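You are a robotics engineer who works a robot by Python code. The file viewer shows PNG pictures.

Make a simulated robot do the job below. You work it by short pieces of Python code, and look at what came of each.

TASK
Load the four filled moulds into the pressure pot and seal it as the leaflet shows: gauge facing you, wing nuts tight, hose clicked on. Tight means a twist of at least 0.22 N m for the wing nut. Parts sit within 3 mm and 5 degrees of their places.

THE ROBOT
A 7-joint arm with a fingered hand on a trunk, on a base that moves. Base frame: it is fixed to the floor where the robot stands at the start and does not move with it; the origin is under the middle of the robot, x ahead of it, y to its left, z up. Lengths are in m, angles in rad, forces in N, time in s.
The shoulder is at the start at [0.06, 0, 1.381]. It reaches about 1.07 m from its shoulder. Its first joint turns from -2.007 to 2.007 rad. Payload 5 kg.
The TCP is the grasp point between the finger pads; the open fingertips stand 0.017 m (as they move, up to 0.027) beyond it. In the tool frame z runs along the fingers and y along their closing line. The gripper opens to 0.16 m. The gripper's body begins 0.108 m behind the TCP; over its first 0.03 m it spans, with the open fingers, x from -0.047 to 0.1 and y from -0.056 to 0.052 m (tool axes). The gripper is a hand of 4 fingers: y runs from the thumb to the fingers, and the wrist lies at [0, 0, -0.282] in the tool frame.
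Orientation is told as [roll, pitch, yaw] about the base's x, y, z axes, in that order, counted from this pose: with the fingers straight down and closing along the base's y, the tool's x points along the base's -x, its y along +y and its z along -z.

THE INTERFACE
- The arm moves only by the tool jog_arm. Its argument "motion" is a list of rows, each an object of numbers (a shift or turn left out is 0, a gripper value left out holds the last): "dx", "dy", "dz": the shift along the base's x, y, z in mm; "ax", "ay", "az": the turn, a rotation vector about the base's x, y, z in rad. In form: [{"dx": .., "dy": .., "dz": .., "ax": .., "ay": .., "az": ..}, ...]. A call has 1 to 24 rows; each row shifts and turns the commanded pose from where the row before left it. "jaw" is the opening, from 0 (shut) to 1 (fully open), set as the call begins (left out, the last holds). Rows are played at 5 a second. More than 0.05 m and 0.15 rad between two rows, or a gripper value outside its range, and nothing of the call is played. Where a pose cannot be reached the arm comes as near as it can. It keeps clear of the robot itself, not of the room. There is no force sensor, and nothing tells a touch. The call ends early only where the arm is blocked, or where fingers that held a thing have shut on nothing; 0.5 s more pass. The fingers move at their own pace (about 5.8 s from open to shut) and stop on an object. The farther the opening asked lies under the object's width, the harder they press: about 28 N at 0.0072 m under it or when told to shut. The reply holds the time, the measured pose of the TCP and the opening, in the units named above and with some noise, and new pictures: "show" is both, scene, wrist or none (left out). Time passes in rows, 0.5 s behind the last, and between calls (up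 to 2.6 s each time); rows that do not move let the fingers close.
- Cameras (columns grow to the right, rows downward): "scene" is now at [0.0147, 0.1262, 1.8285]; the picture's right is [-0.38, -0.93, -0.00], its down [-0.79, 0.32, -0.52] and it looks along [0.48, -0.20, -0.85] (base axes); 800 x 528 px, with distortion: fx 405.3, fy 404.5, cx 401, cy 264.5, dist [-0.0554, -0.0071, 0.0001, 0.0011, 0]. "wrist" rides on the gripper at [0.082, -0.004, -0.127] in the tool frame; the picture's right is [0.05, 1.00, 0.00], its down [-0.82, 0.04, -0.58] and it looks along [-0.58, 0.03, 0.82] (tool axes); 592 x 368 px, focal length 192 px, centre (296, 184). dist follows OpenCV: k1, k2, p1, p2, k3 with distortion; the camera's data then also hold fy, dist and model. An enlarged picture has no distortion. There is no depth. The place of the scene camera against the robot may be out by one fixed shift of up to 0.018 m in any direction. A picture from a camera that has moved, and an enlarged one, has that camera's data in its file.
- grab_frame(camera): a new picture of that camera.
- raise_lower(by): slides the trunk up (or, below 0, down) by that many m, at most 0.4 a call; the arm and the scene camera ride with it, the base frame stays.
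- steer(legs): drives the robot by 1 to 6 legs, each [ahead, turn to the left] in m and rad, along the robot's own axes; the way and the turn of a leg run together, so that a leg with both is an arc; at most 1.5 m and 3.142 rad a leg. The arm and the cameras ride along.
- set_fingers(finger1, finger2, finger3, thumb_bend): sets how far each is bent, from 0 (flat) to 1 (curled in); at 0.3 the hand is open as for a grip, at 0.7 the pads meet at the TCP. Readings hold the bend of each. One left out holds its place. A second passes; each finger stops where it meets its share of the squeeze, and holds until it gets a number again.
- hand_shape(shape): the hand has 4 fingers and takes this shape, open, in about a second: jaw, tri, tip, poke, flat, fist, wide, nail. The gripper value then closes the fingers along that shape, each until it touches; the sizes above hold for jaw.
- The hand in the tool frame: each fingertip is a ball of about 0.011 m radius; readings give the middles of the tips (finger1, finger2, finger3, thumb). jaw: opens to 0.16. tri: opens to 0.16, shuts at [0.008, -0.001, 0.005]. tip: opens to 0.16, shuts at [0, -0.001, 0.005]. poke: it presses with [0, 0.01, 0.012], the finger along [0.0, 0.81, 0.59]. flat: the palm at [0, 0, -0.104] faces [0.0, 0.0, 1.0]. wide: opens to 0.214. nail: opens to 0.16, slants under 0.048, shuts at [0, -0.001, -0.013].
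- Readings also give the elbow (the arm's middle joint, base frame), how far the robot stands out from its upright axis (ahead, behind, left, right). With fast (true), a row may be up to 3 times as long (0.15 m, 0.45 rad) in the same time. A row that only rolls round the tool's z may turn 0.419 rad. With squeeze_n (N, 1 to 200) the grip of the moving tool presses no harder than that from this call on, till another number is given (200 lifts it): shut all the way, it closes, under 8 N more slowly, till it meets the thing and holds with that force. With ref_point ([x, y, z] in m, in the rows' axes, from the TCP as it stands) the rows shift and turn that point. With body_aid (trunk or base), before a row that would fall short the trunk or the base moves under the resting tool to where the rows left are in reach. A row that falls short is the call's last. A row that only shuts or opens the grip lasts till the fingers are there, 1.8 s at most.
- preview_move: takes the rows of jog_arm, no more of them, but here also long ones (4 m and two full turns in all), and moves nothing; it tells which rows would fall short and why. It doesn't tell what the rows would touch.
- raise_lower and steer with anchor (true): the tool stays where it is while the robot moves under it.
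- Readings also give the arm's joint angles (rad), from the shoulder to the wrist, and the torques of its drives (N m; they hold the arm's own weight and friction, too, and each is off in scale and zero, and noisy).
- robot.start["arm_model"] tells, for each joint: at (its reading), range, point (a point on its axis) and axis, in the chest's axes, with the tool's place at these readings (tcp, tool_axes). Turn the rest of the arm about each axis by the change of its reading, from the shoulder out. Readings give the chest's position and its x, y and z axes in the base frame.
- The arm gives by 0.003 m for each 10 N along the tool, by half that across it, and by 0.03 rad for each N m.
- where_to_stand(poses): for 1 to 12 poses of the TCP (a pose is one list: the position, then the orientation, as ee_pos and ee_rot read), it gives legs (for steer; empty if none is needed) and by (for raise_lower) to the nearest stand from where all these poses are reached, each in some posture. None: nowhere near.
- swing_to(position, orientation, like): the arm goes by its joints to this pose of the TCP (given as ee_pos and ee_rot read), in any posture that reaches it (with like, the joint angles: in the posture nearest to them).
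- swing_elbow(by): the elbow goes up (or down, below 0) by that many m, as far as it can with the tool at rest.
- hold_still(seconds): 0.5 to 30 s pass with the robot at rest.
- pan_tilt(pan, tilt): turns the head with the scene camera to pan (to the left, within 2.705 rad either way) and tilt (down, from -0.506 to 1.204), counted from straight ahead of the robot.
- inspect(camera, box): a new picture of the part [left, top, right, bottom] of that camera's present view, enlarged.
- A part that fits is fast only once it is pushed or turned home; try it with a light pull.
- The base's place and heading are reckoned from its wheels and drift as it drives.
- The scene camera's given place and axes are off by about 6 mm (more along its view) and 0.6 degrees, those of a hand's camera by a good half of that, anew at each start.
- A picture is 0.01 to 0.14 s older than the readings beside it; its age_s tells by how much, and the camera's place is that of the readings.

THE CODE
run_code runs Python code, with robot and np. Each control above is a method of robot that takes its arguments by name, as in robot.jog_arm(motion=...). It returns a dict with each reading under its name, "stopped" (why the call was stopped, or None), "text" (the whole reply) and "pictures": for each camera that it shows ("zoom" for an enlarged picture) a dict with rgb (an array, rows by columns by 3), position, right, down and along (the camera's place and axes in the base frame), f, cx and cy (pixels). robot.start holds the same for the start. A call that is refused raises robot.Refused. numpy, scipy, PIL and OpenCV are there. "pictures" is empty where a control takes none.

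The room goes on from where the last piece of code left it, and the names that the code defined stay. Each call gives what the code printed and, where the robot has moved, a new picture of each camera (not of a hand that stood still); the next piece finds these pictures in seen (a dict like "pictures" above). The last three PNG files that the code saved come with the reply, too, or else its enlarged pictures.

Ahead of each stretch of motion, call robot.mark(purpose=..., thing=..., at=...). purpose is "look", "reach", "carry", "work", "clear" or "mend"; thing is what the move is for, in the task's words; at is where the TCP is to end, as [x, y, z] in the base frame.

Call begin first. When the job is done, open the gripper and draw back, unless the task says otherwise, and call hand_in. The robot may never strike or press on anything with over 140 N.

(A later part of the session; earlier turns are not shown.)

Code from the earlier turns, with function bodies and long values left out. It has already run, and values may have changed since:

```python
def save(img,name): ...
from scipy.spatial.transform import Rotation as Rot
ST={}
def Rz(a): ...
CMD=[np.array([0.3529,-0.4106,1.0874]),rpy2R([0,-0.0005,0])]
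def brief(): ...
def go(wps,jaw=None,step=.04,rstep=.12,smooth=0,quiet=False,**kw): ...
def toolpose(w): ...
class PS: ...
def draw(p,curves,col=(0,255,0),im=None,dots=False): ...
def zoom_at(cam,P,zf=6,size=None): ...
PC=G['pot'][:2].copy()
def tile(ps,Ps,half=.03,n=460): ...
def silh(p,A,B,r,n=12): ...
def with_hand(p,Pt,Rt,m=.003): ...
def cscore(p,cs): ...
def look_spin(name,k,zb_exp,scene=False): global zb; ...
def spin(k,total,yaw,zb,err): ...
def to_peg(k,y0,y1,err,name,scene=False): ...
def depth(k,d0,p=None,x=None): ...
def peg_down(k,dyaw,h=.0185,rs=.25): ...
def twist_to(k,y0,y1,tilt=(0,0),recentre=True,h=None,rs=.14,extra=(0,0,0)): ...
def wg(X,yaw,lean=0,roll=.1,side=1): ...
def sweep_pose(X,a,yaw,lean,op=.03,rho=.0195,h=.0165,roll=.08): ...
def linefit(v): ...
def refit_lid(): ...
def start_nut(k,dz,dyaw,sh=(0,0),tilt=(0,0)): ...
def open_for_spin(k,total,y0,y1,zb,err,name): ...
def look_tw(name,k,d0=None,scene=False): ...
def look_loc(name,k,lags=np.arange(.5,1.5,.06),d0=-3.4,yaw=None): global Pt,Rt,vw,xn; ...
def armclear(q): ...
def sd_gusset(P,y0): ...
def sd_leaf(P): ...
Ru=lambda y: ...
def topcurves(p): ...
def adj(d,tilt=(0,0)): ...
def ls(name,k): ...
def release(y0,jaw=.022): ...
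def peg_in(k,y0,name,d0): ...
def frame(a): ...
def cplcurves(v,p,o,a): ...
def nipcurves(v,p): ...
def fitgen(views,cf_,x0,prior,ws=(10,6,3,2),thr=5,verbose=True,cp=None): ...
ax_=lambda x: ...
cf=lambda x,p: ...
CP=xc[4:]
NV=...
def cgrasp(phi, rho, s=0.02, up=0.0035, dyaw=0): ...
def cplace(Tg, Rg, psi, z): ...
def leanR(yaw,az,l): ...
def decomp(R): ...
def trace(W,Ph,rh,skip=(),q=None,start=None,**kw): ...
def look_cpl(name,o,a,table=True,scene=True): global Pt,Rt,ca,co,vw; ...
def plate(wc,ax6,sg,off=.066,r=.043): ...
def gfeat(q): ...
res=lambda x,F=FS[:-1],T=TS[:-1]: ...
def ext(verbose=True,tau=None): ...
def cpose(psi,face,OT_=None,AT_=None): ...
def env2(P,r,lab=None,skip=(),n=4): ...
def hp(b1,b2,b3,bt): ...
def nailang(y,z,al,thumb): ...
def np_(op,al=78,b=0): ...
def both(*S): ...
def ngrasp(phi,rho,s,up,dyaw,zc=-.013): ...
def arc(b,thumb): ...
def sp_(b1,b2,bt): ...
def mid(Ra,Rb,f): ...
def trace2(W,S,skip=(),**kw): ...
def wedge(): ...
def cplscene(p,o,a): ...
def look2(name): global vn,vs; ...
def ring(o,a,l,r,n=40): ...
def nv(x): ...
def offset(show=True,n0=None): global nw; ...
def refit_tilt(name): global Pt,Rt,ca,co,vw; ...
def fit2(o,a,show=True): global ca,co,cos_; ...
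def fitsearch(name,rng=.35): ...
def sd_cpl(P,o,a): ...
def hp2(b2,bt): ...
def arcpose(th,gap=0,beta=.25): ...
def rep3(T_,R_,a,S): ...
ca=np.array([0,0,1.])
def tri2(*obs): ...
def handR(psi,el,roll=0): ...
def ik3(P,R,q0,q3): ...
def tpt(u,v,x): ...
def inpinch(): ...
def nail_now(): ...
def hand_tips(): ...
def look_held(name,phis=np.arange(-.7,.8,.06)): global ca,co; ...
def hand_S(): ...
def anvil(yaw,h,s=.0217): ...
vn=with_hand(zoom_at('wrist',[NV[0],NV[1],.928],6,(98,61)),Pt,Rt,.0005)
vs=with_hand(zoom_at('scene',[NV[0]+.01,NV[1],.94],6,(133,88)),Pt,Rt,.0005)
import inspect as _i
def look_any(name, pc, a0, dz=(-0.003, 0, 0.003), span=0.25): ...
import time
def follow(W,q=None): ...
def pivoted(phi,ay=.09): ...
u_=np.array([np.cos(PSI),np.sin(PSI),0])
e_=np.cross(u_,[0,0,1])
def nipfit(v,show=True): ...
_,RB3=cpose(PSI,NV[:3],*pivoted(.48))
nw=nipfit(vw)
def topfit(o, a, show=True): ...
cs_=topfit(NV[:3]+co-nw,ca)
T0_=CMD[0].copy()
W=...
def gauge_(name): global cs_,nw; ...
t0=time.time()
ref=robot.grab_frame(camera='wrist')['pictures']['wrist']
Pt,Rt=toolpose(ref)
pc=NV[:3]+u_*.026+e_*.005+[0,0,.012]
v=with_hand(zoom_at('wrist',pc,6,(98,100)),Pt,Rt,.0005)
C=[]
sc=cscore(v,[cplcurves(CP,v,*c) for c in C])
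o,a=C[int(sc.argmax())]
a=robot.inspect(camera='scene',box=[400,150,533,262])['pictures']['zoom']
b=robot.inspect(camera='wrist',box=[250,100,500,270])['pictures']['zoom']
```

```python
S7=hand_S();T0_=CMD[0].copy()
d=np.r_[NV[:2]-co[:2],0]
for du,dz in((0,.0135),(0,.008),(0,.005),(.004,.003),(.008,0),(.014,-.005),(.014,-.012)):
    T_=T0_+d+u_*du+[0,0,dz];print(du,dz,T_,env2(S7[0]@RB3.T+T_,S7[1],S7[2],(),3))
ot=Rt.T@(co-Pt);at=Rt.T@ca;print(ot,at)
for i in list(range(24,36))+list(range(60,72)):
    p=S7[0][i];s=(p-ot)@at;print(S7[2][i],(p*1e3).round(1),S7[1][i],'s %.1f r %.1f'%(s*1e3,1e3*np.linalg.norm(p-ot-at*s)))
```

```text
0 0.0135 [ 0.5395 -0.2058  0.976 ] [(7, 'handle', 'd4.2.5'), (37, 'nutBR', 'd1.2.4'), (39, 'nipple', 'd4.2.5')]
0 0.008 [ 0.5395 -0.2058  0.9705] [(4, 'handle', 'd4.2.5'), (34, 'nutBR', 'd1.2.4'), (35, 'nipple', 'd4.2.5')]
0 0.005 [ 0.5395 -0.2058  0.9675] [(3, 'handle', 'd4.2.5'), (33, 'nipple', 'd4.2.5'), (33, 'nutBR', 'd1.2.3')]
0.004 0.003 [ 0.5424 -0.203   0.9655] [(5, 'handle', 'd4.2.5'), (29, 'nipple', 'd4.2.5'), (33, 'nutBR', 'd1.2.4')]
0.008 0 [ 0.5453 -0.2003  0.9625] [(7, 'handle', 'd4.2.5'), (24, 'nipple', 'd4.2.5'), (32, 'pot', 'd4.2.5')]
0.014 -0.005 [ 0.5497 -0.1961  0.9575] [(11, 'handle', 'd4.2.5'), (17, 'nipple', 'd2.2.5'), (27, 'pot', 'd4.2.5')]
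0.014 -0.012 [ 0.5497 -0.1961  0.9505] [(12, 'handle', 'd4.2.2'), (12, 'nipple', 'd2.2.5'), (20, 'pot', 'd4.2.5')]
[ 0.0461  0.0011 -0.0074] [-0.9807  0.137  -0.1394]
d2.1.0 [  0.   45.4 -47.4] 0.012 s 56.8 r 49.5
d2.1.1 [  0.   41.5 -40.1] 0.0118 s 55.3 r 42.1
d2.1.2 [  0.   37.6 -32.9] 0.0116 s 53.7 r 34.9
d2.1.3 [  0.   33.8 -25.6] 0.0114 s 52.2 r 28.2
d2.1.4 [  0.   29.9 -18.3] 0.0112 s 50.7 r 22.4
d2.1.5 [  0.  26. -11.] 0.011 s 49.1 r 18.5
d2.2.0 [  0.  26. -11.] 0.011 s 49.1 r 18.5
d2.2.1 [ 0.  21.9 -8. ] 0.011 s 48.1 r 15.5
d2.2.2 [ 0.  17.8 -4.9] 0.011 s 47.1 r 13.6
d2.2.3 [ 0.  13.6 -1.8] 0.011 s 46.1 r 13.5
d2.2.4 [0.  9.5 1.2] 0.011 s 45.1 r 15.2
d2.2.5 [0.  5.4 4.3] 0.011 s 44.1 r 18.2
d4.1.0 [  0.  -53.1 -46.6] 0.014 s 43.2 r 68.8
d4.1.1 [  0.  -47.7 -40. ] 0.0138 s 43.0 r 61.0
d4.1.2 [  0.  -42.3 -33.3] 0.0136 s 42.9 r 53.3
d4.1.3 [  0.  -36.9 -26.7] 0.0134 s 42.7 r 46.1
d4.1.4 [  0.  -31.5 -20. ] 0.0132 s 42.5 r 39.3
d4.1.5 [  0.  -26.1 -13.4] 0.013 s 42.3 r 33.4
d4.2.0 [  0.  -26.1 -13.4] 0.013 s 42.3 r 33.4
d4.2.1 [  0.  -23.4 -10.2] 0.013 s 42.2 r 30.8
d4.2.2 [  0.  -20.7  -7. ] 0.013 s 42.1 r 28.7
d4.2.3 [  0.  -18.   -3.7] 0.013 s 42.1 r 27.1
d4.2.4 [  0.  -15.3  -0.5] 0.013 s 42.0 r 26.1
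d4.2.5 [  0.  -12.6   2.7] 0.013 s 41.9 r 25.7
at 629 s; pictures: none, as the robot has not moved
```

```python
offc=co-CMD[0]   # face relative to the commanded TCP
for dpsi in (0,.1,.2,.3):
  for del_ in (0,.08):
    Rz_=Rot.from_rotvec([0,0,dpsi]).as_matrix()@Rot.from_rotvec(-e_*del_).as_matrix();R_=Rz_@RB3;uu=Rz(dpsi)@u_;out=[]
    for du,z in((0,.938),(0,.930),(.014,.9205)):
        T_=np.r_[NV[:2],z]-Rz_@offc+uu*du;out.append(env2(S7[0]@R_.T+T_,S7[1],S7[2],(),2))
    print(dpsi,del_,np.round(decomp(R_),2),out)
```

```text
0 0 [-2.48  0.76  1.09] [[(7, 'handle', 'd4.2.5'), (37, 'nutBR', 'd1.2.4')], [(3, 'handle', 'd4.2.5'), (33, 'nipple', 'd4.2.5')], [(11, 'handle', 'd4.2.5'), (18, 'nipple', 'd2.2.5')]]
0 0.08 [-2.48  0.76  1.17] [[(10, 'handle', 'd4.2.5'), (38, 'nutBR', 'd1.2.4')], [(6, 'handle', 'd4.2.5'), (33, 'nipple', 'd4.2.5')], [(13, 'handle', 'd4.2.5'), (19, 'nipple', 'd2.2.5')]]
0.1 0 [-2.38  0.86  1.09] [[(8, 'handle', 'd4.2.5'), (39, 'nipple', 'd4.2.5')], [(4, 'handle', 'd4.2.5'), (33, 'nipple', 'd4.2.5')], [(11, 'handle', 'd4.1.5'), (18, 'nipple', 'd2.2.5')]]
0.1 0.08 [-2.38  0.86  1.17] [[(11, 'handle', 'd4.2.5'), (35, 'earBL', 'cam')], [(7, 'handle', 'd4.2.5'), (32, 'earBL', 'cam')], [(13, 'handle', 'd4.2.2'), (19, 'nipple', 'd4.2.5')]]
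0.2 0 [-2.28  0.96  1.09] [[(9, 'handle', 'd4.2.5'), (35, 'earBL', 'cam')], [(5, 'handle', 'd4.2.3'), (32, 'earBL', 'cam')], [(8, 'handle', 'd4.1.2'), (18, 'nipple', 'd2.2.5')]]
0.2 0.08 [-2.28  0.96  1.17] [[(12, 'handle', 'd4.2.5'), (31, 'earBL', 'cam')], [(8, 'handle', 'd4.2.3'), (28, 'earBL', 'cam')], [(10, 'handle', 'd4.1.2'), (19, 'nipple', 'd4.2.5')]]
0.3 0 [-2.18  1.06  1.09] [[(11, 'handle', 'd4.2.3'), (33, 'earBL', 'cam')], [(6, 'handle', 'd4.1.4'), (28, 'earBL', 'cam')], [(4, 'handle', 'd4.1.1'), (18, 'nipple', 'd2.2.5')]]
0.3 0.08 [-2.18  1.06  1.17] [[(13, 'handle', 'd4.2.1'), (27, 'earBL', 'cam')], [(7, 'handle', 'd4.1.3'), (25, 'earBL', 'cam')], [(6, 'handle', 'd4.1.1'), (19, 'nipple', 'd4.2.5')]]
at 629 s; pictures: none, as the robot has not moved
```

```python
A_=np.array([.76,-.05,.80])
def hl(T_,R_,k): return np.linalg.norm(T_+R_@k-A_)
k0=np.array([-.03,.105,.0]);k1=np.array([-.03,.118,-.018])
print('u2',hl(*ST['u2']['T'],k0),'u4',hl(*ST['u4']['T'],k0),'now',hl(Pt,Rt,k1))
for dpsi in (.15,.2):
    Rz_=Rot.from_rotvec([0,0,dpsi]).as_matrix()@Rot.from_rotvec(-e_*.08).as_matrix();R_=Rz_@RB3;T_=np.r_[NV[:2],.941]-Rz_@offc;print(hl(T_,R_,k1),T_)
trace2([(CMD[0]*.7+T_*.3+[0,0,.009],mid(RB3,R_,.4)),(T_,R_)],S7,step=.006,rstep=.04)
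```

```text
u2 0.340887863779622 u4 0.3351835820943043 now 0.3284528850544405
0.34421136764937055 [ 0.5442 -0.2069  0.9812]
0.3402905096887941 [ 0.5451 -0.2079  0.9812]
0 [ 0.559 -0.191  0.963] [(17, 'nipple', 'd4.2.5'), (21, 'handle', 'd4.2.5')] 117 [-0.18  1.15 -0.3   1.42 -0.99  1.74  0.57] 
1 [ 0.558 -0.192  0.967] [(20, 'handle', 'd4.2.5'), (22, 'nipple', 'd4.2.5')] 114 [-0.19  1.14 -0.31  1.44 -1.    1.72  0.57] 
2 [ 0.556 -0.194  0.972] [(20, 'handle', 'd4.2.5'), (27, 'nipple', 'd4.2.5')] 111 [-0.2   1.13 -0.31  1.47 -1.01  1.71  0.58] 
3 [ 0.555 -0.196  0.977] [(20, 'handle', 'd4.2.5'), (32, 'nipple', 'd4.2.5')] 108 [-0.21  1.11 -0.32  1.49 -1.03  1.69  0.58] 
4 [ 0.553 -0.199  0.978] [(18, 'handle', 'd4.2.5'), (34, 'nipple', 'd4.2.5')] 102 [-0.22  1.11 -0.32  1.52 -1.04  1.67  0.6 ] 
5 [ 0.55  -0.202  0.979] [(17, 'handle', 'd4.2.5'), (37, 'nipple', 'd4.2.5')] 96 [-0.23  1.1  -0.32  1.55 -1.06  1.64  0.61] 
6 [ 0.548 -0.205  0.98 ] [(15, 'handle', 'd4.2.5'), (37, 'earBL', 'cam')] 89 [-0.24  1.09 -0.32  1.58 -1.07  1.62  0.63] 
7 [ 0.545 -0.208  0.981] [(14, 'handle', 'd4.2.5'), (32, 'earBL', 'cam')] 82 [-0.25  1.09 -0.33  1.6  -1.09  1.59  0.65]
at 629 s; pictures: none, as the robot has not moved
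```

```python
PSI=.96;u_=np.array([np.cos(PSI),np.sin(PSI),0]);e_=np.cross(u_,[0,0,1]);RC_=R_.copy()
robot.mark(purpose='mend',thing='hose coupling',at=T_.tolist())
go([(CMD[0]*.7+T_*.3+[0,0,.009],mid(RB3,R_,.4)),(T_,R_)],step=.005,rstep=.04)
def gauge_(name,search=True):
    global nw,Pt,Rt,co,ca
    if search:
        ref=robot.grab_frame(camera='wrist')['pictures']['wrist'];P_,R_=toolpose(ref);o=P_+R_@Rt.T@(co-Pt);a0=R_@Rt.T@ca
        v=zoom_at('wrist',o+a0*.018,6,(98,100));C=[]
        for du in (-.004,0,.004):
          for de in np.arange(-.004,.0041,.001):
            for dz in np.arange(-.007,.0071,.001):
              for tu in (-.12,0,.12):
                for te in (-.06,0,.06):
                    a=a0+u_*tu+e_*te;a/=np.linalg.norm(a);C.append((o+a0*.018+u_*du+e_*de+[0,0,dz]-a*.018,a))
        look_cpl(name,*C[int(cscore(v,[cplcurves(CP,v,*c) for c in C]).argmax())])
    else: look_cpl(name,None,ca)
    wedge();inpinch();look2(name);nw=nipfit(vn,False)
    print('nw',nw,'wrist u %.2f e %.2f h %.2f | tilt u %.3f e %.3f'%(1e3*(co-nw)@u_,1e3*(co-nw)@e_,1e3*(co-nw)[2],ca@u_,ca@e_));f=ext(False);print('F u %.1f e %.1f z %.1f'%(f@u_,f@e_,f[2]))
gauge_('h1')
```

```text
t 630.8 stop None pos [0.5467, -0.207, 0.982] rot [0.219, -1.165, -2.417] w 0.0005 | cmd [ 0.5451 -0.2079  0.9812] [ 0.2357 -1.1609 -2.4377]
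  q [-0.258, 1.086, -0.332, 1.606, -1.087, 1.593, 0.635] tau [0.85, -29.0, -8.64, -2.91, -1.7, 1.06, 0.62] elbow [0.4733, 0.0818, 1.4075] chest 1.2617
  tips [[0.0304, 0.0953, 0.0037], [0.0, 0.0054, 0.0043], [-0.0298, 0.0949, 0.0044], [0.0001, -0.0126, 0.0027]] [0.27, 0.72, 0.27, 0.69]
fit [ 0.5668 -0.1882  0.9432 -0.0462  0.017 ] n [125] inl 93 sd [0.0001 0.0001 0.     0.0012 0.0013]
err [0.0028 0.0008 0.0011] face [ 0.5668 -0.1882  0.9432] axis [-0.1241 -0.2761  0.9531] | in tool: axis [-0.9846  0.1489 -0.0918] phi 0.093 s 0.0445 centre at pinch [ 0.0028  0.0069 -0.0133]
t 630.8 f2 [5.4 4.3] th [-12.6   2.7] dist 17.8 25.3 wedge 67.5 F [ 0.6  3.  -3.3]
s 0.0440 axis minus pinch centre [ 0.0031  0.0105 -0.0167]
fit [ 0.5628 -0.1905  0.9361] n [44] inl 44 sd [0.0003 0.0004 0.0001]
nw [ 0.5628 -0.1905  0.9361] wrist u 4.21 e 1.93 h 7.10 | tilt u -0.297 e 0.057
F u 2.8 e -1.2 z -3.3
at 631 s; pictures: scene, wrist, a.png, b.png
```

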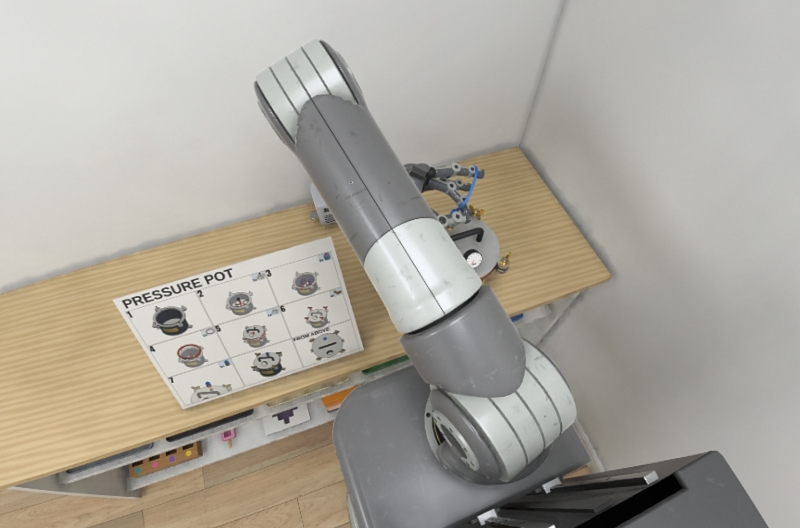

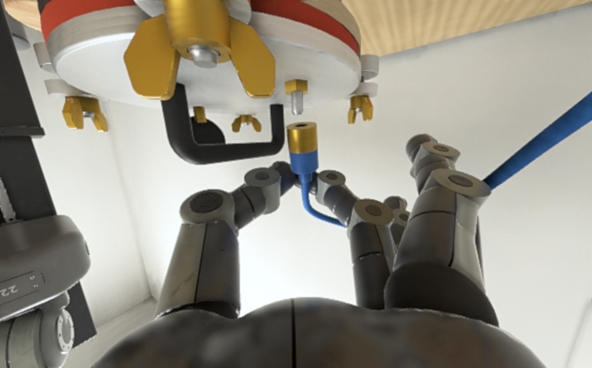

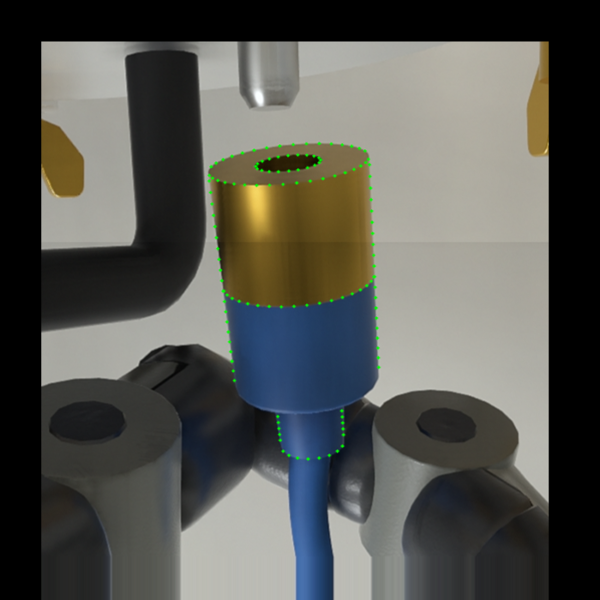

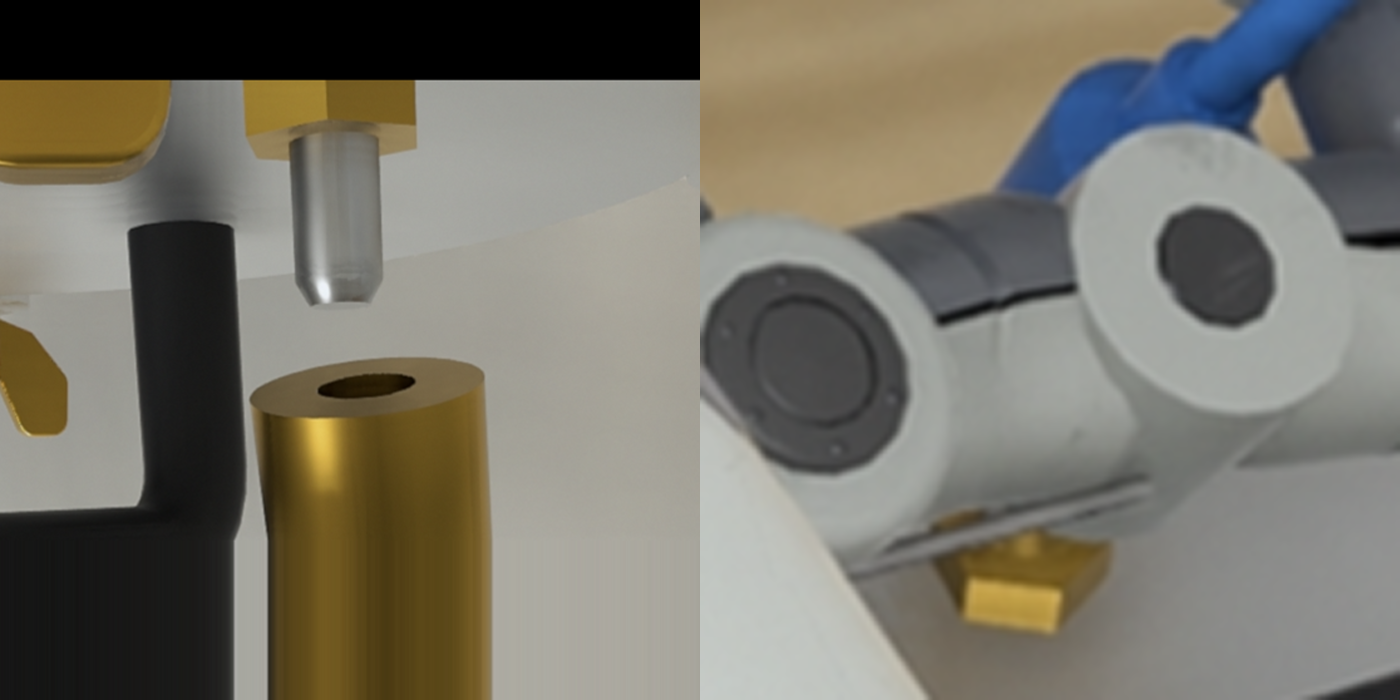

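```python
def depthfit():
    rel=co-nw;los=co-vn['position'];los/=np.linalg.norm(los)
    def cs(x,p):
        n=np.r_[x[:2],.934];o=n+rel+los*x[2];rr=ring(o,ca,CP[2]-.0004,CP[0])
        return nipcurves(nv(n),p)[3:]+silh(p,o+ca*.001,o+ca*.028,CP[0],24)+[rr]+silh(p,o+ca*.033,o+ca*.039,CP[4],6)+[ring(o,ca,.0399,CP[4],16)]
    y,V=fitgen([vs],cs,np.r_[NV[:2],.001],[.002,.002,.003],ws=(6,4,3,2))
    r_=rel+los*y[2];print('two cameras: u %.2f e %.2f h %.2f'%(1e3*r_@u_,1e3*r_@e_,1e3*r_[2]))
    save(tile([dict(vs,rgb=draw(V[0],[c[::2] for c in cs(y,V[0])],dots=True))],[[NV[0],NV[1],.95]],.035,900),'c.png');return r_
r_=depthfit()
```

```text
fit [ 0.5645 -0.1892  0.0014] n [71] inl 58 sd [0.0007 0.0007 0.0001]
two cameras: u 2.78 e 1.96 h 6.99
at 631 s; pictures: c.png
```

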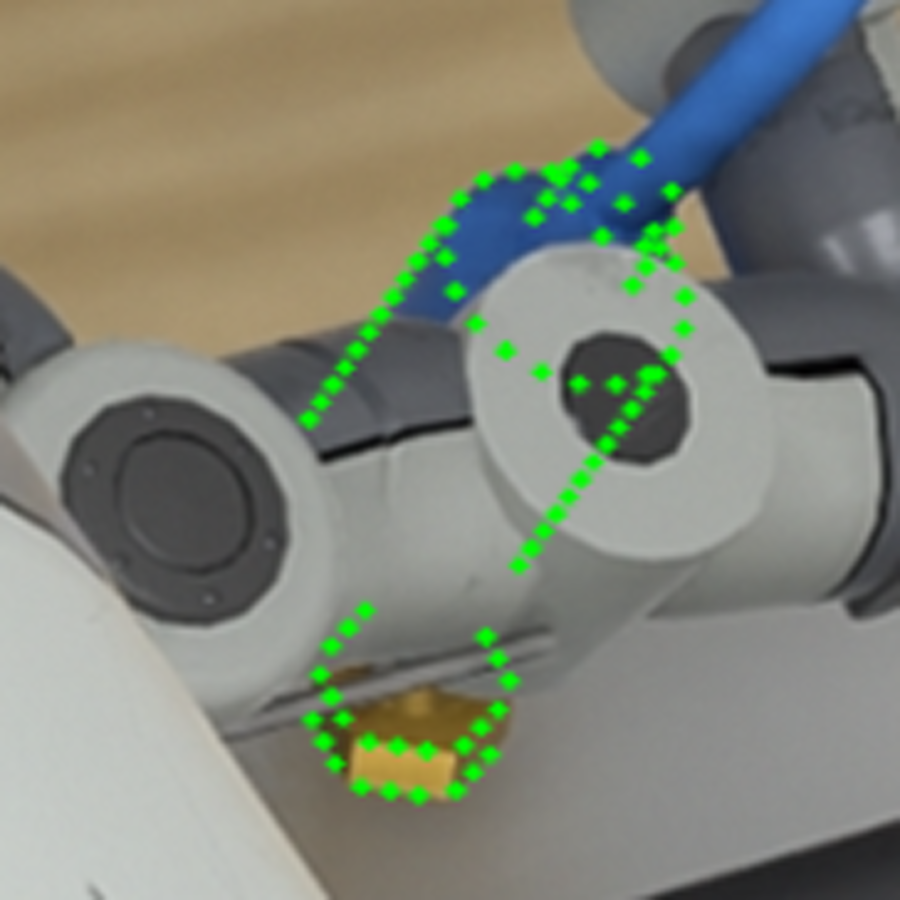

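```python
T_=CMD[0]-u_*.0024-e_*.0017+[0,0,-.005]
robot.mark(purpose='carry',thing='hose coupling',at=T_.tolist())
go([(T_,RC_)],step=.002)
gauge_('h2',False);r_=depthfit()
```

```text
t 631.9 stop None pos [0.5421, -0.2075, 0.9772] rot [0.222, -1.165, -2.422] w 0.0005 | cmd [ 0.5424 -0.2089  0.9762] [ 0.2357 -1.1609 -2.4377]
  q [-0.257, 1.091, -0.328, 1.613, -1.082, 1.581, 0.653] tau [1.18, -27.59, -7.82, -4.06, -1.27, 1.02, 0.55] elbow [0.4729, 0.0795, 1.4047] chest 1.2617
  tips [[0.0304, 0.0953, 0.0037], [0.0, 0.0054, 0.0043], [-0.0298, 0.0949, 0.0044], [0.0001, -0.0126, 0.0027]] [0.27, 0.72, 0.27, 0.69]
fit [ 0.5617 -0.1895  0.9367  0.0078 -0.0034] n [120] inl 96 sd [0.0001 0.0001 0.     0.0013 0.0012]
err [ 0.0006  0.0007 -0.0002] face [ 0.5617 -0.1895  0.9367] axis [-0.1208 -0.2683  0.9557] | in tool: axis [-0.984   0.1473 -0.1002] phi 0.101 s 0.0444 centre at pinch [ 0.0029  0.0069 -0.0133]
t 631.9 f2 [5.4 4.3] th [-12.6   2.7] dist 17.9 25.3 wedge 67.5 F [ 0.5  2.5 -1.3]
s 0.0440 axis minus pinch centre [ 0.0033  0.0104 -0.0168]
fit [ 0.5616 -0.1912  0.936 ] n [39] inl 33 sd [0.0003 0.0004 0.0001]
nw [ 0.5616 -0.1912  0.936 ] wrist u 1.47 e -0.94 h 0.62 | tilt u -0.289 e 0.055
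F u 2.3 e -1.0 z -1.3
fit [ 0.5647 -0.1892  0.0014] n [50] inl 36 sd [0.0012 0.0014 0.0017]
two cameras: u 0.03 e -0.91 h 0.52
at 632 s; pictures: scene, wrist, a.png, b.png, c.png
```

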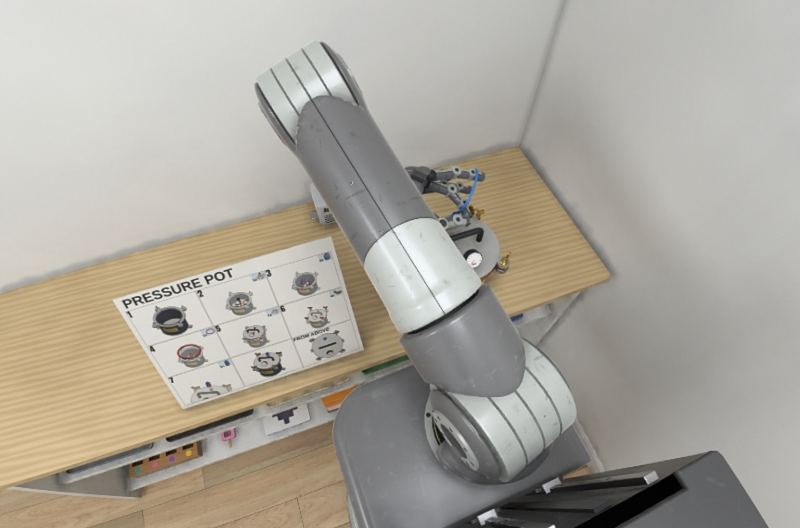

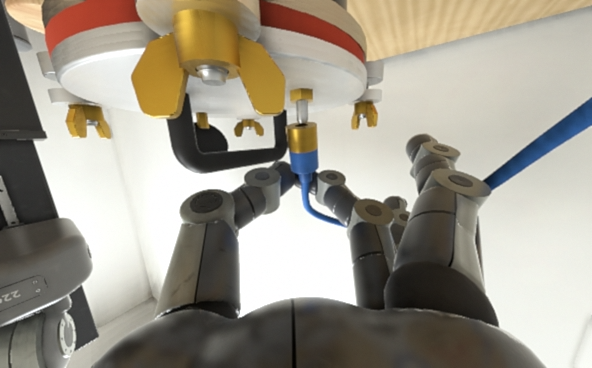

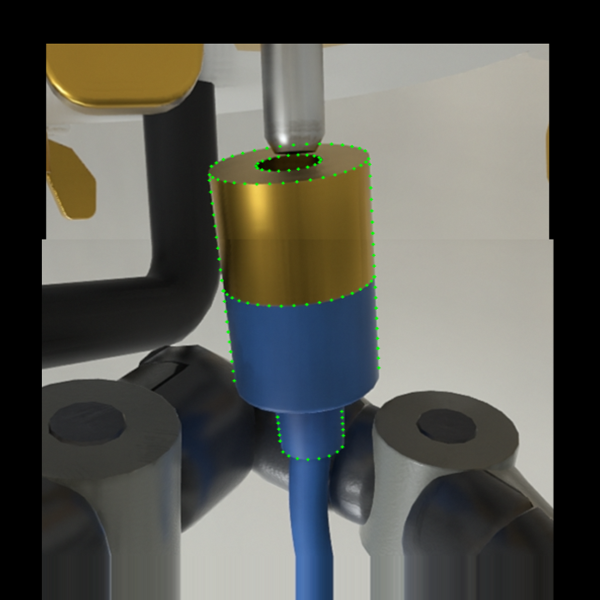

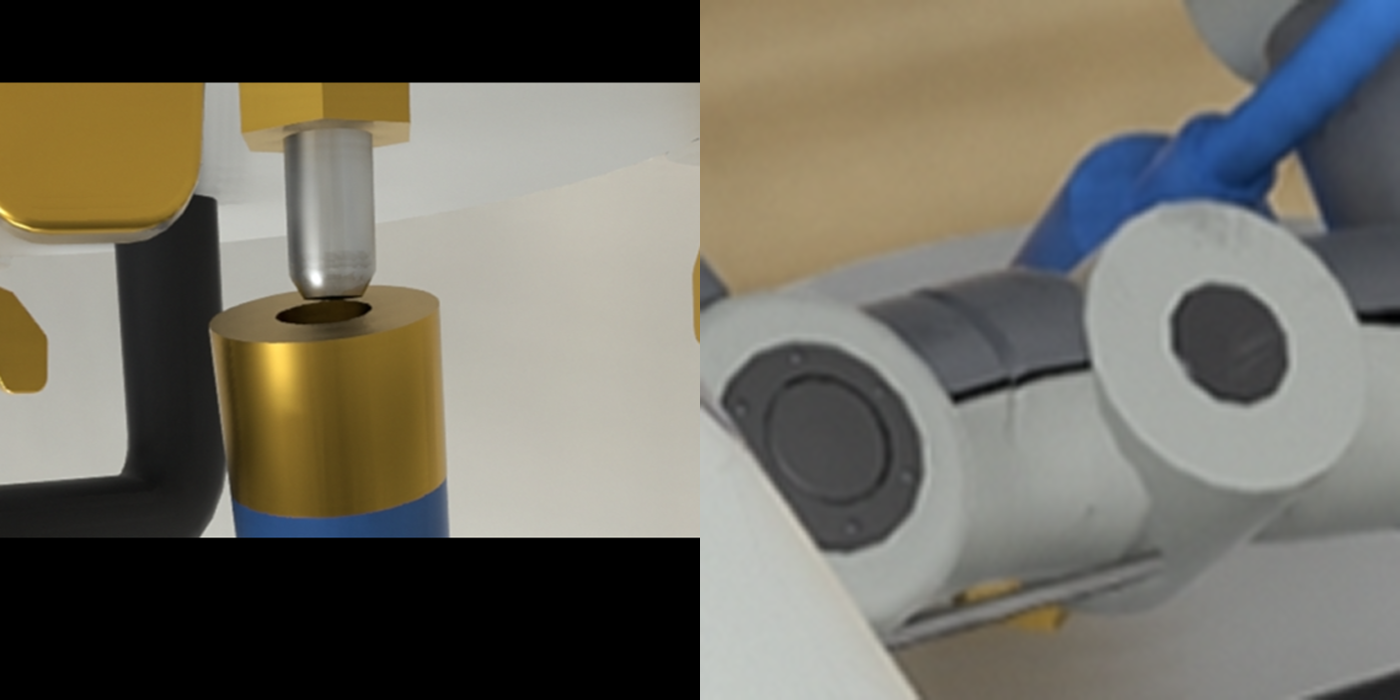

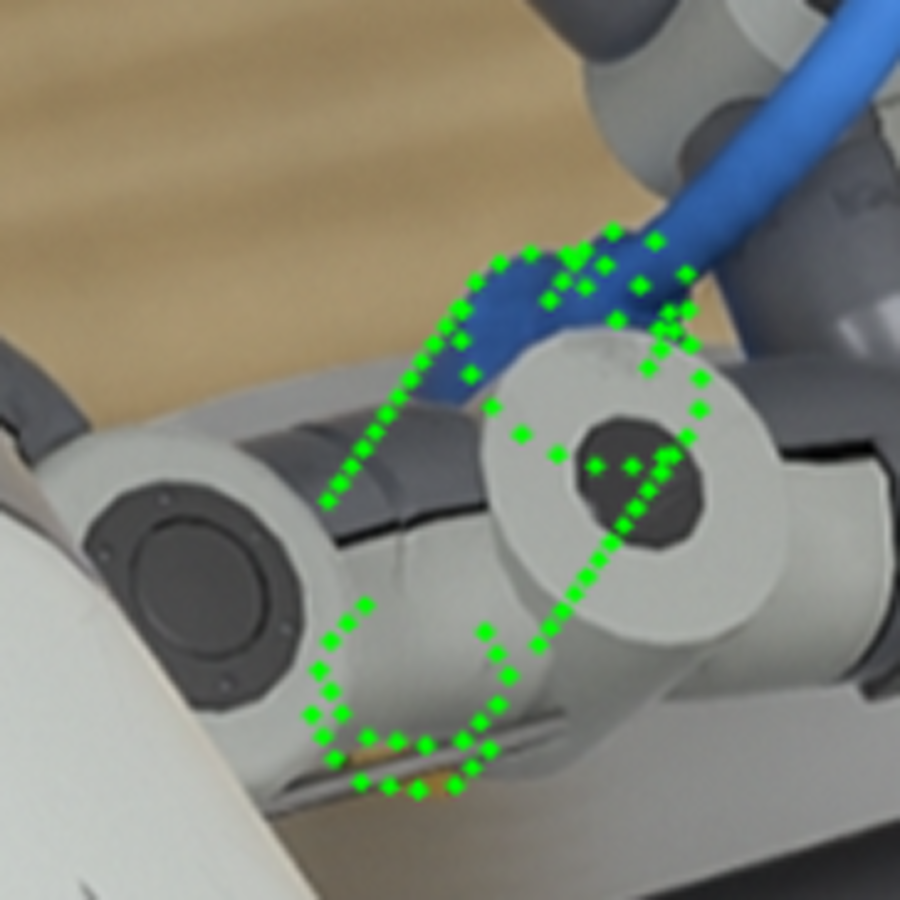

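```python
T0_=CMD[0].copy();T_=T0_+e_*.0007+u_*.0003+[0,0,-.006]
robot.mark(purpose='carry',thing='hose coupling',at=T_.tolist())
go([(T0_+e_*.0007+[0,0,-.001],RC_),(T_,RC_)],step=.0017)
gauge_('h3',True)
```

```text
t 633.0 stop None pos [0.542, -0.2063, 0.97] rot [0.228, -1.164, -2.43] w 0.0005 | cmd [ 0.5431 -0.209   0.9702] [ 0.2357 -1.1609 -2.4377]
  q [-0.255, 1.107, -0.325, 1.606, -1.079, 1.576, 0.663] tau [0.11, -28.25, -6.45, -3.09, -1.09, 0.78, 0.46] elbow [0.4755, 0.0789, 1.4002] chest 1.2617
  tips [[0.0304, 0.0953, 0.0037], [0.0004, 0.0063, 0.0046], [-0.0298, 0.0949, 0.0044], [0.0001, -0.0126, 0.0027]] [0.27, 0.72, 0.27, 0.69]
fit [ 0.5639 -0.1894  0.9325 -0.0363 -0.0025] n [114] inl 89 sd [0.0001 0.0001 0.     0.0014 0.0013]
err [ 0.0012  0.0019 -0.0017] face [ 0.5639 -0.1894  0.9325] axis [-0.1718 -0.2672  0.9482] | in tool: axis [-0.9913  0.1102 -0.0716] phi 0.072 s 0.0419 centre at pinch [ 0.002   0.0063 -0.0129]
t 633.0 f2 [6.3 4.6] th [-12.6   2.7] dist 17.5 24.5 wedge 64.9 F [-0.2  1.1 -0.3]
s 0.0414 axis minus pinch centre [ 0.0022  0.0093 -0.0165]
fit [ 0.563  -0.1908  0.935 ] n [42] inl 39 sd [0.0003 0.0004 0.0001]
nw [ 0.563  -0.1908  0.935 ] wrist u 1.63 e -0.10 h -2.51 | tilt u -0.317 e 0.013
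F u 0.8 e -0.8 z -0.3
at 633 s; pictures: scene, wrist, a.png, b.png
```

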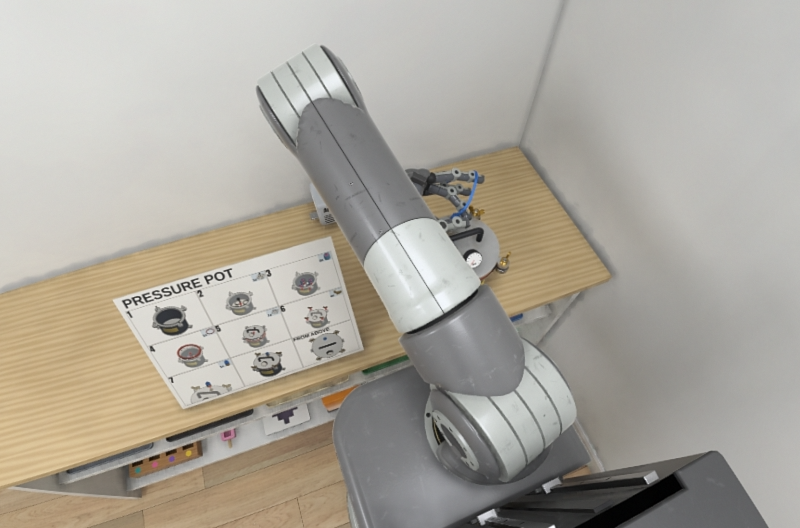

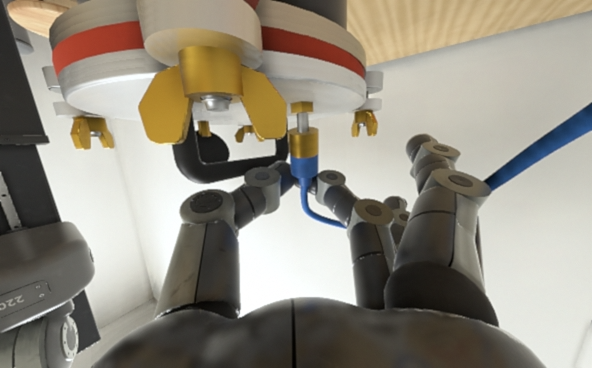

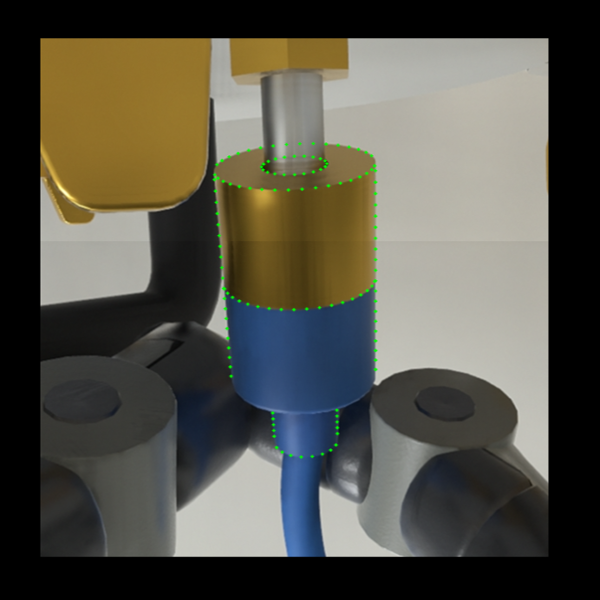

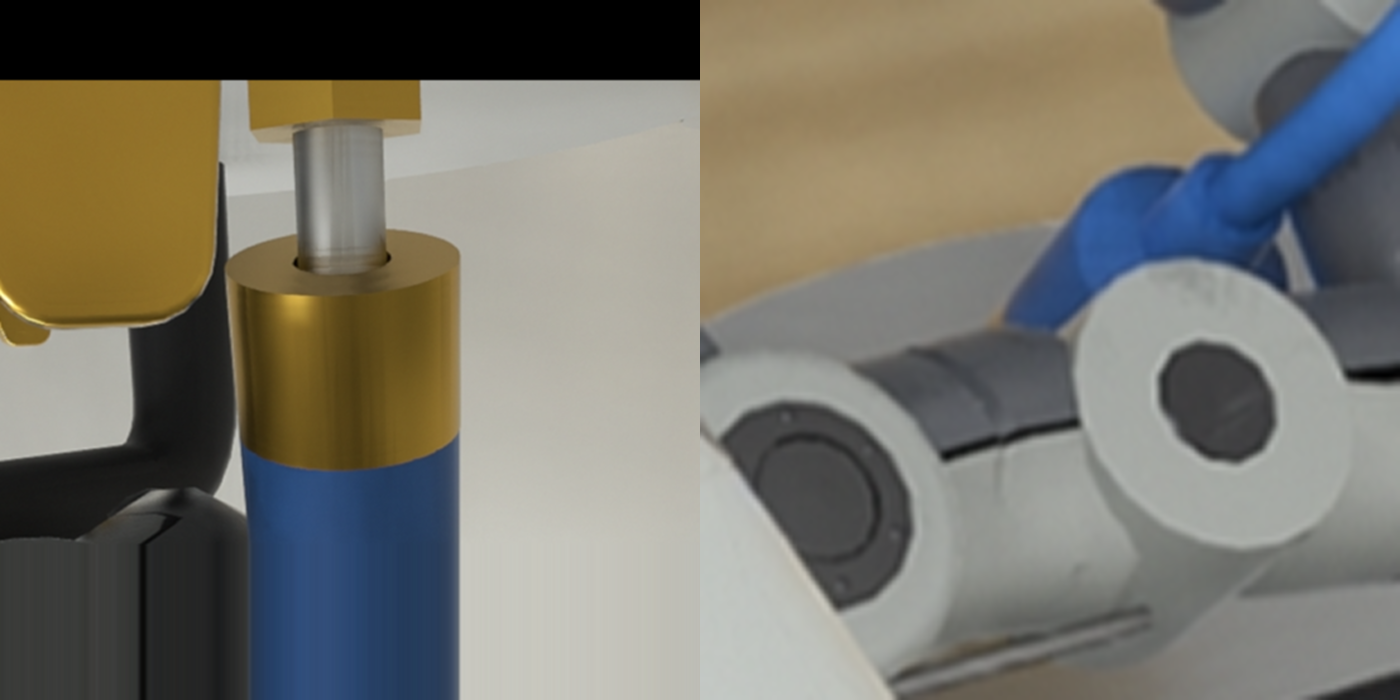

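```python
T0_=CMD[0].copy();T_=T0_+u_*.0125+[0,0,-.0015]
robot.mark(purpose='work',thing='hose coupling',at=T_.tolist())
go([(T0_+u_*.008+[0,0,-.0003],RC_),(T_,RC_)],step=.002)
ca=np.array([0,0,1.]);co=co+[0,0,-.003]
look_cpl('h4',co,ca);gauge_('h4',True)
```

```text
t 635.0 stop None pos [0.5504, -0.1985, 0.9679] rot [0.234, -1.162, -2.436] w 0.0008 | cmd [ 0.5503 -0.1988  0.9687] [ 0.2357 -1.1609 -2.4377]
  q [-0.265, 1.119, -0.323, 1.573, -1.073, 1.604, 0.646] tau [0.37, -28.39, -5.37, -2.93, -0.91, 0.52, 0.32] elbow [0.4794, 0.0824, 1.3993] chest 1.2617
  tips [[0.0304, 0.0953, 0.0037], [0.0004, 0.0063, 0.0046], [-0.0298, 0.0949, 0.0044], [0.0001, -0.0126, 0.0027]] [0.27, 0.72, 0.27, 0.69]
fit [ 0.5633 -0.1901  0.9313 -0.0425  0.0211] n [89] inl 77 sd [0.0001 0.0001 0.     0.0032 0.0026]
err [ 0.0011  0.0001 -0.0016] face [ 0.5633 -0.1901  0.9313] axis [-0.0211 -0.0425  0.9989] | in tool: axis [-0.9335  0.1016 -0.344 ] phi 0.353 s 0.0347 centre at pinch [ 0.0063  0.0044 -0.0108]
fit [ 0.5633 -0.1901  0.9313  0.0003  0.0004] n [87] inl 73 sd [0.0001 0.0002 0.     0.0033 0.0025]
err [ 0.0011  0.0001 -0.0016] face [ 0.5633 -0.1901  0.9313] axis [-0.0215 -0.0422  0.9989] | in tool: axis [-0.9335  0.1011 -0.344 ] phi 0.353 s 0.0347 centre at pinch [ 0.0063  0.0044 -0.0108]
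t 635.0 f2 [6.3 4.6] th [-12.6   2.7] dist 16.6 22.6 wedge 62.3 F [-0.2  1.1  1.4]
s 0.0346 axis minus pinch centre [ 0.0061  0.0076 -0.0145]
fit [ 0.5624 -0.1915  0.9344] n [48] inl 45 sd [0.0002 0.0004 0.0001]
nw [ 0.5624 -0.1915  0.9344] wrist u 1.70 e -0.08 h -3.07 | tilt u -0.047 e 0.007
F u 0.8 e -0.8 z 1.4
at 635 s; pictures: scene, wrist, a.png, b.png
```

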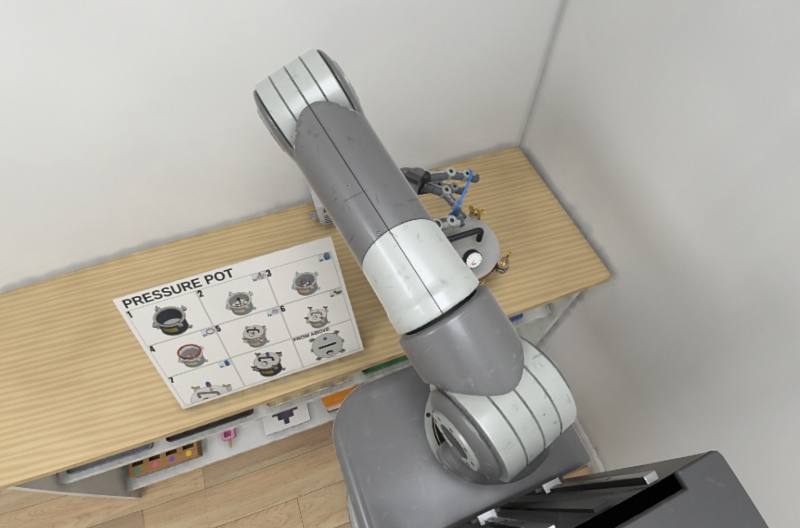

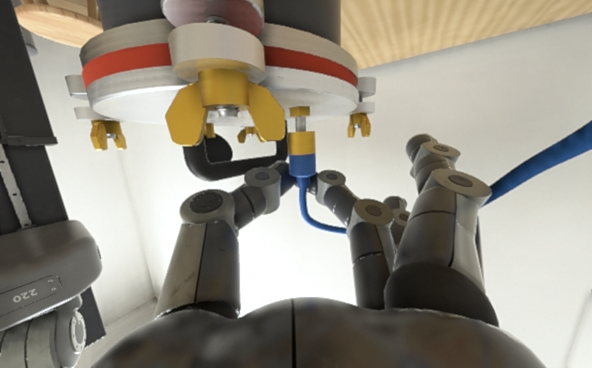

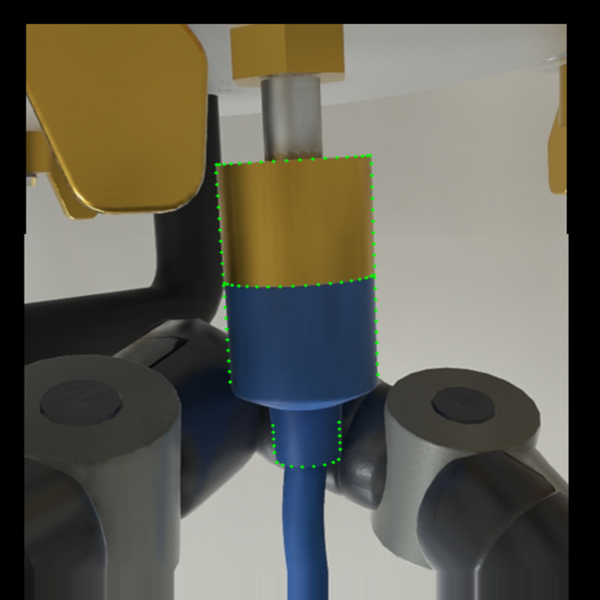

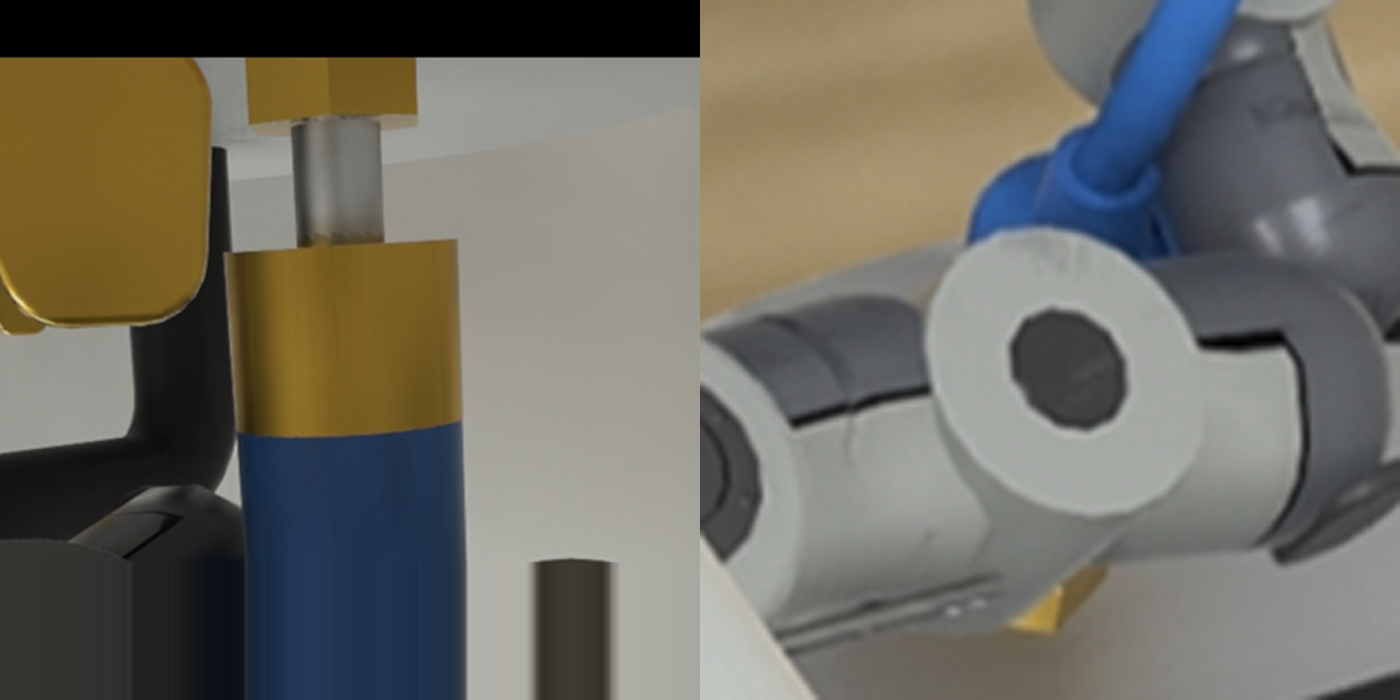

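```python
T_=CMD[0]+u_*.0013-e_*.0004+[0,0,-.003]
robot.mark(purpose='work',thing='hose coupling',at=T_.tolist())
go([(T_,RC_)],step=.0012)
look_cpl('h5',co+[0,0,-.001],ca);gauge_('h5',True)
```

```text
t 635.9 stop None pos [0.551, -0.1963, 0.9657] rot [0.235, -1.163, -2.44] w 0.0008 | cmd [ 0.5507 -0.1975  0.9657] [ 0.2357 -1.1609 -2.4377]
  q [-0.265, 1.124, -0.321, 1.569, -1.072, 1.604, 0.649] tau [-0.79, -27.03, -2.26, -3.75, -0.09, 0.26, 0.26] elbow [0.4776, 0.0842, 1.3943] chest 1.2618
  tips [[0.0304, 0.0953, 0.0037], [0.0004, 0.0063, 0.0046], [-0.0298, 0.0949, 0.0044], [0.0001, -0.0126, 0.0027]] [0.27, 0.72, 0.27, 0.69]
fit [ 0.5635 -0.1879  0.9303 -0.0001  0.0031] n [90] inl 73 sd [0.0001 0.0001 0.     0.0032 0.0023]
err [ 0.0005  0.0012 -0.0007] face [ 0.5635 -0.1879  0.9303] axis [-0.0246 -0.0423  0.9988] | in tool: axis [-0.9347  0.0986 -0.3414] phi 0.350 s 0.0337 centre at pinch [ 0.0063  0.0047 -0.0109]
fit [ 0.5635 -0.188   0.9303  0.0005  0.0005] n [89] inl 74 sd [0.0001 0.0002 0.     0.0034 0.0026]
err [ 0.0005  0.0012 -0.0007] face [ 0.5635 -0.188   0.9303] axis [-0.0251 -0.0418  0.9988] | in tool: axis [-0.9348  0.0979 -0.3415] phi 0.350 s 0.0337 centre at pinch [ 0.0063  0.0047 -0.0109]
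t 635.9 f2 [6.3 4.6] th [-12.6   2.7] dist 16.6 22.8 wedge 62.6 F [-0.9 -1.9  5.1]
s 0.0336 axis minus pinch centre [ 0.0061  0.0079 -0.0145]
fit [ 0.5626 -0.1894  0.9348] n [50] inl 46 sd [0.0002 0.0003 0.    ]
nw [ 0.5626 -0.1894  0.9348] wrist u 1.72 e -0.08 h -4.44 | tilt u -0.049 e 0.003
F u -2.1 e 0.3 z 5.1
at 636 s; pictures: scene, wrist, a.png, b.png
```

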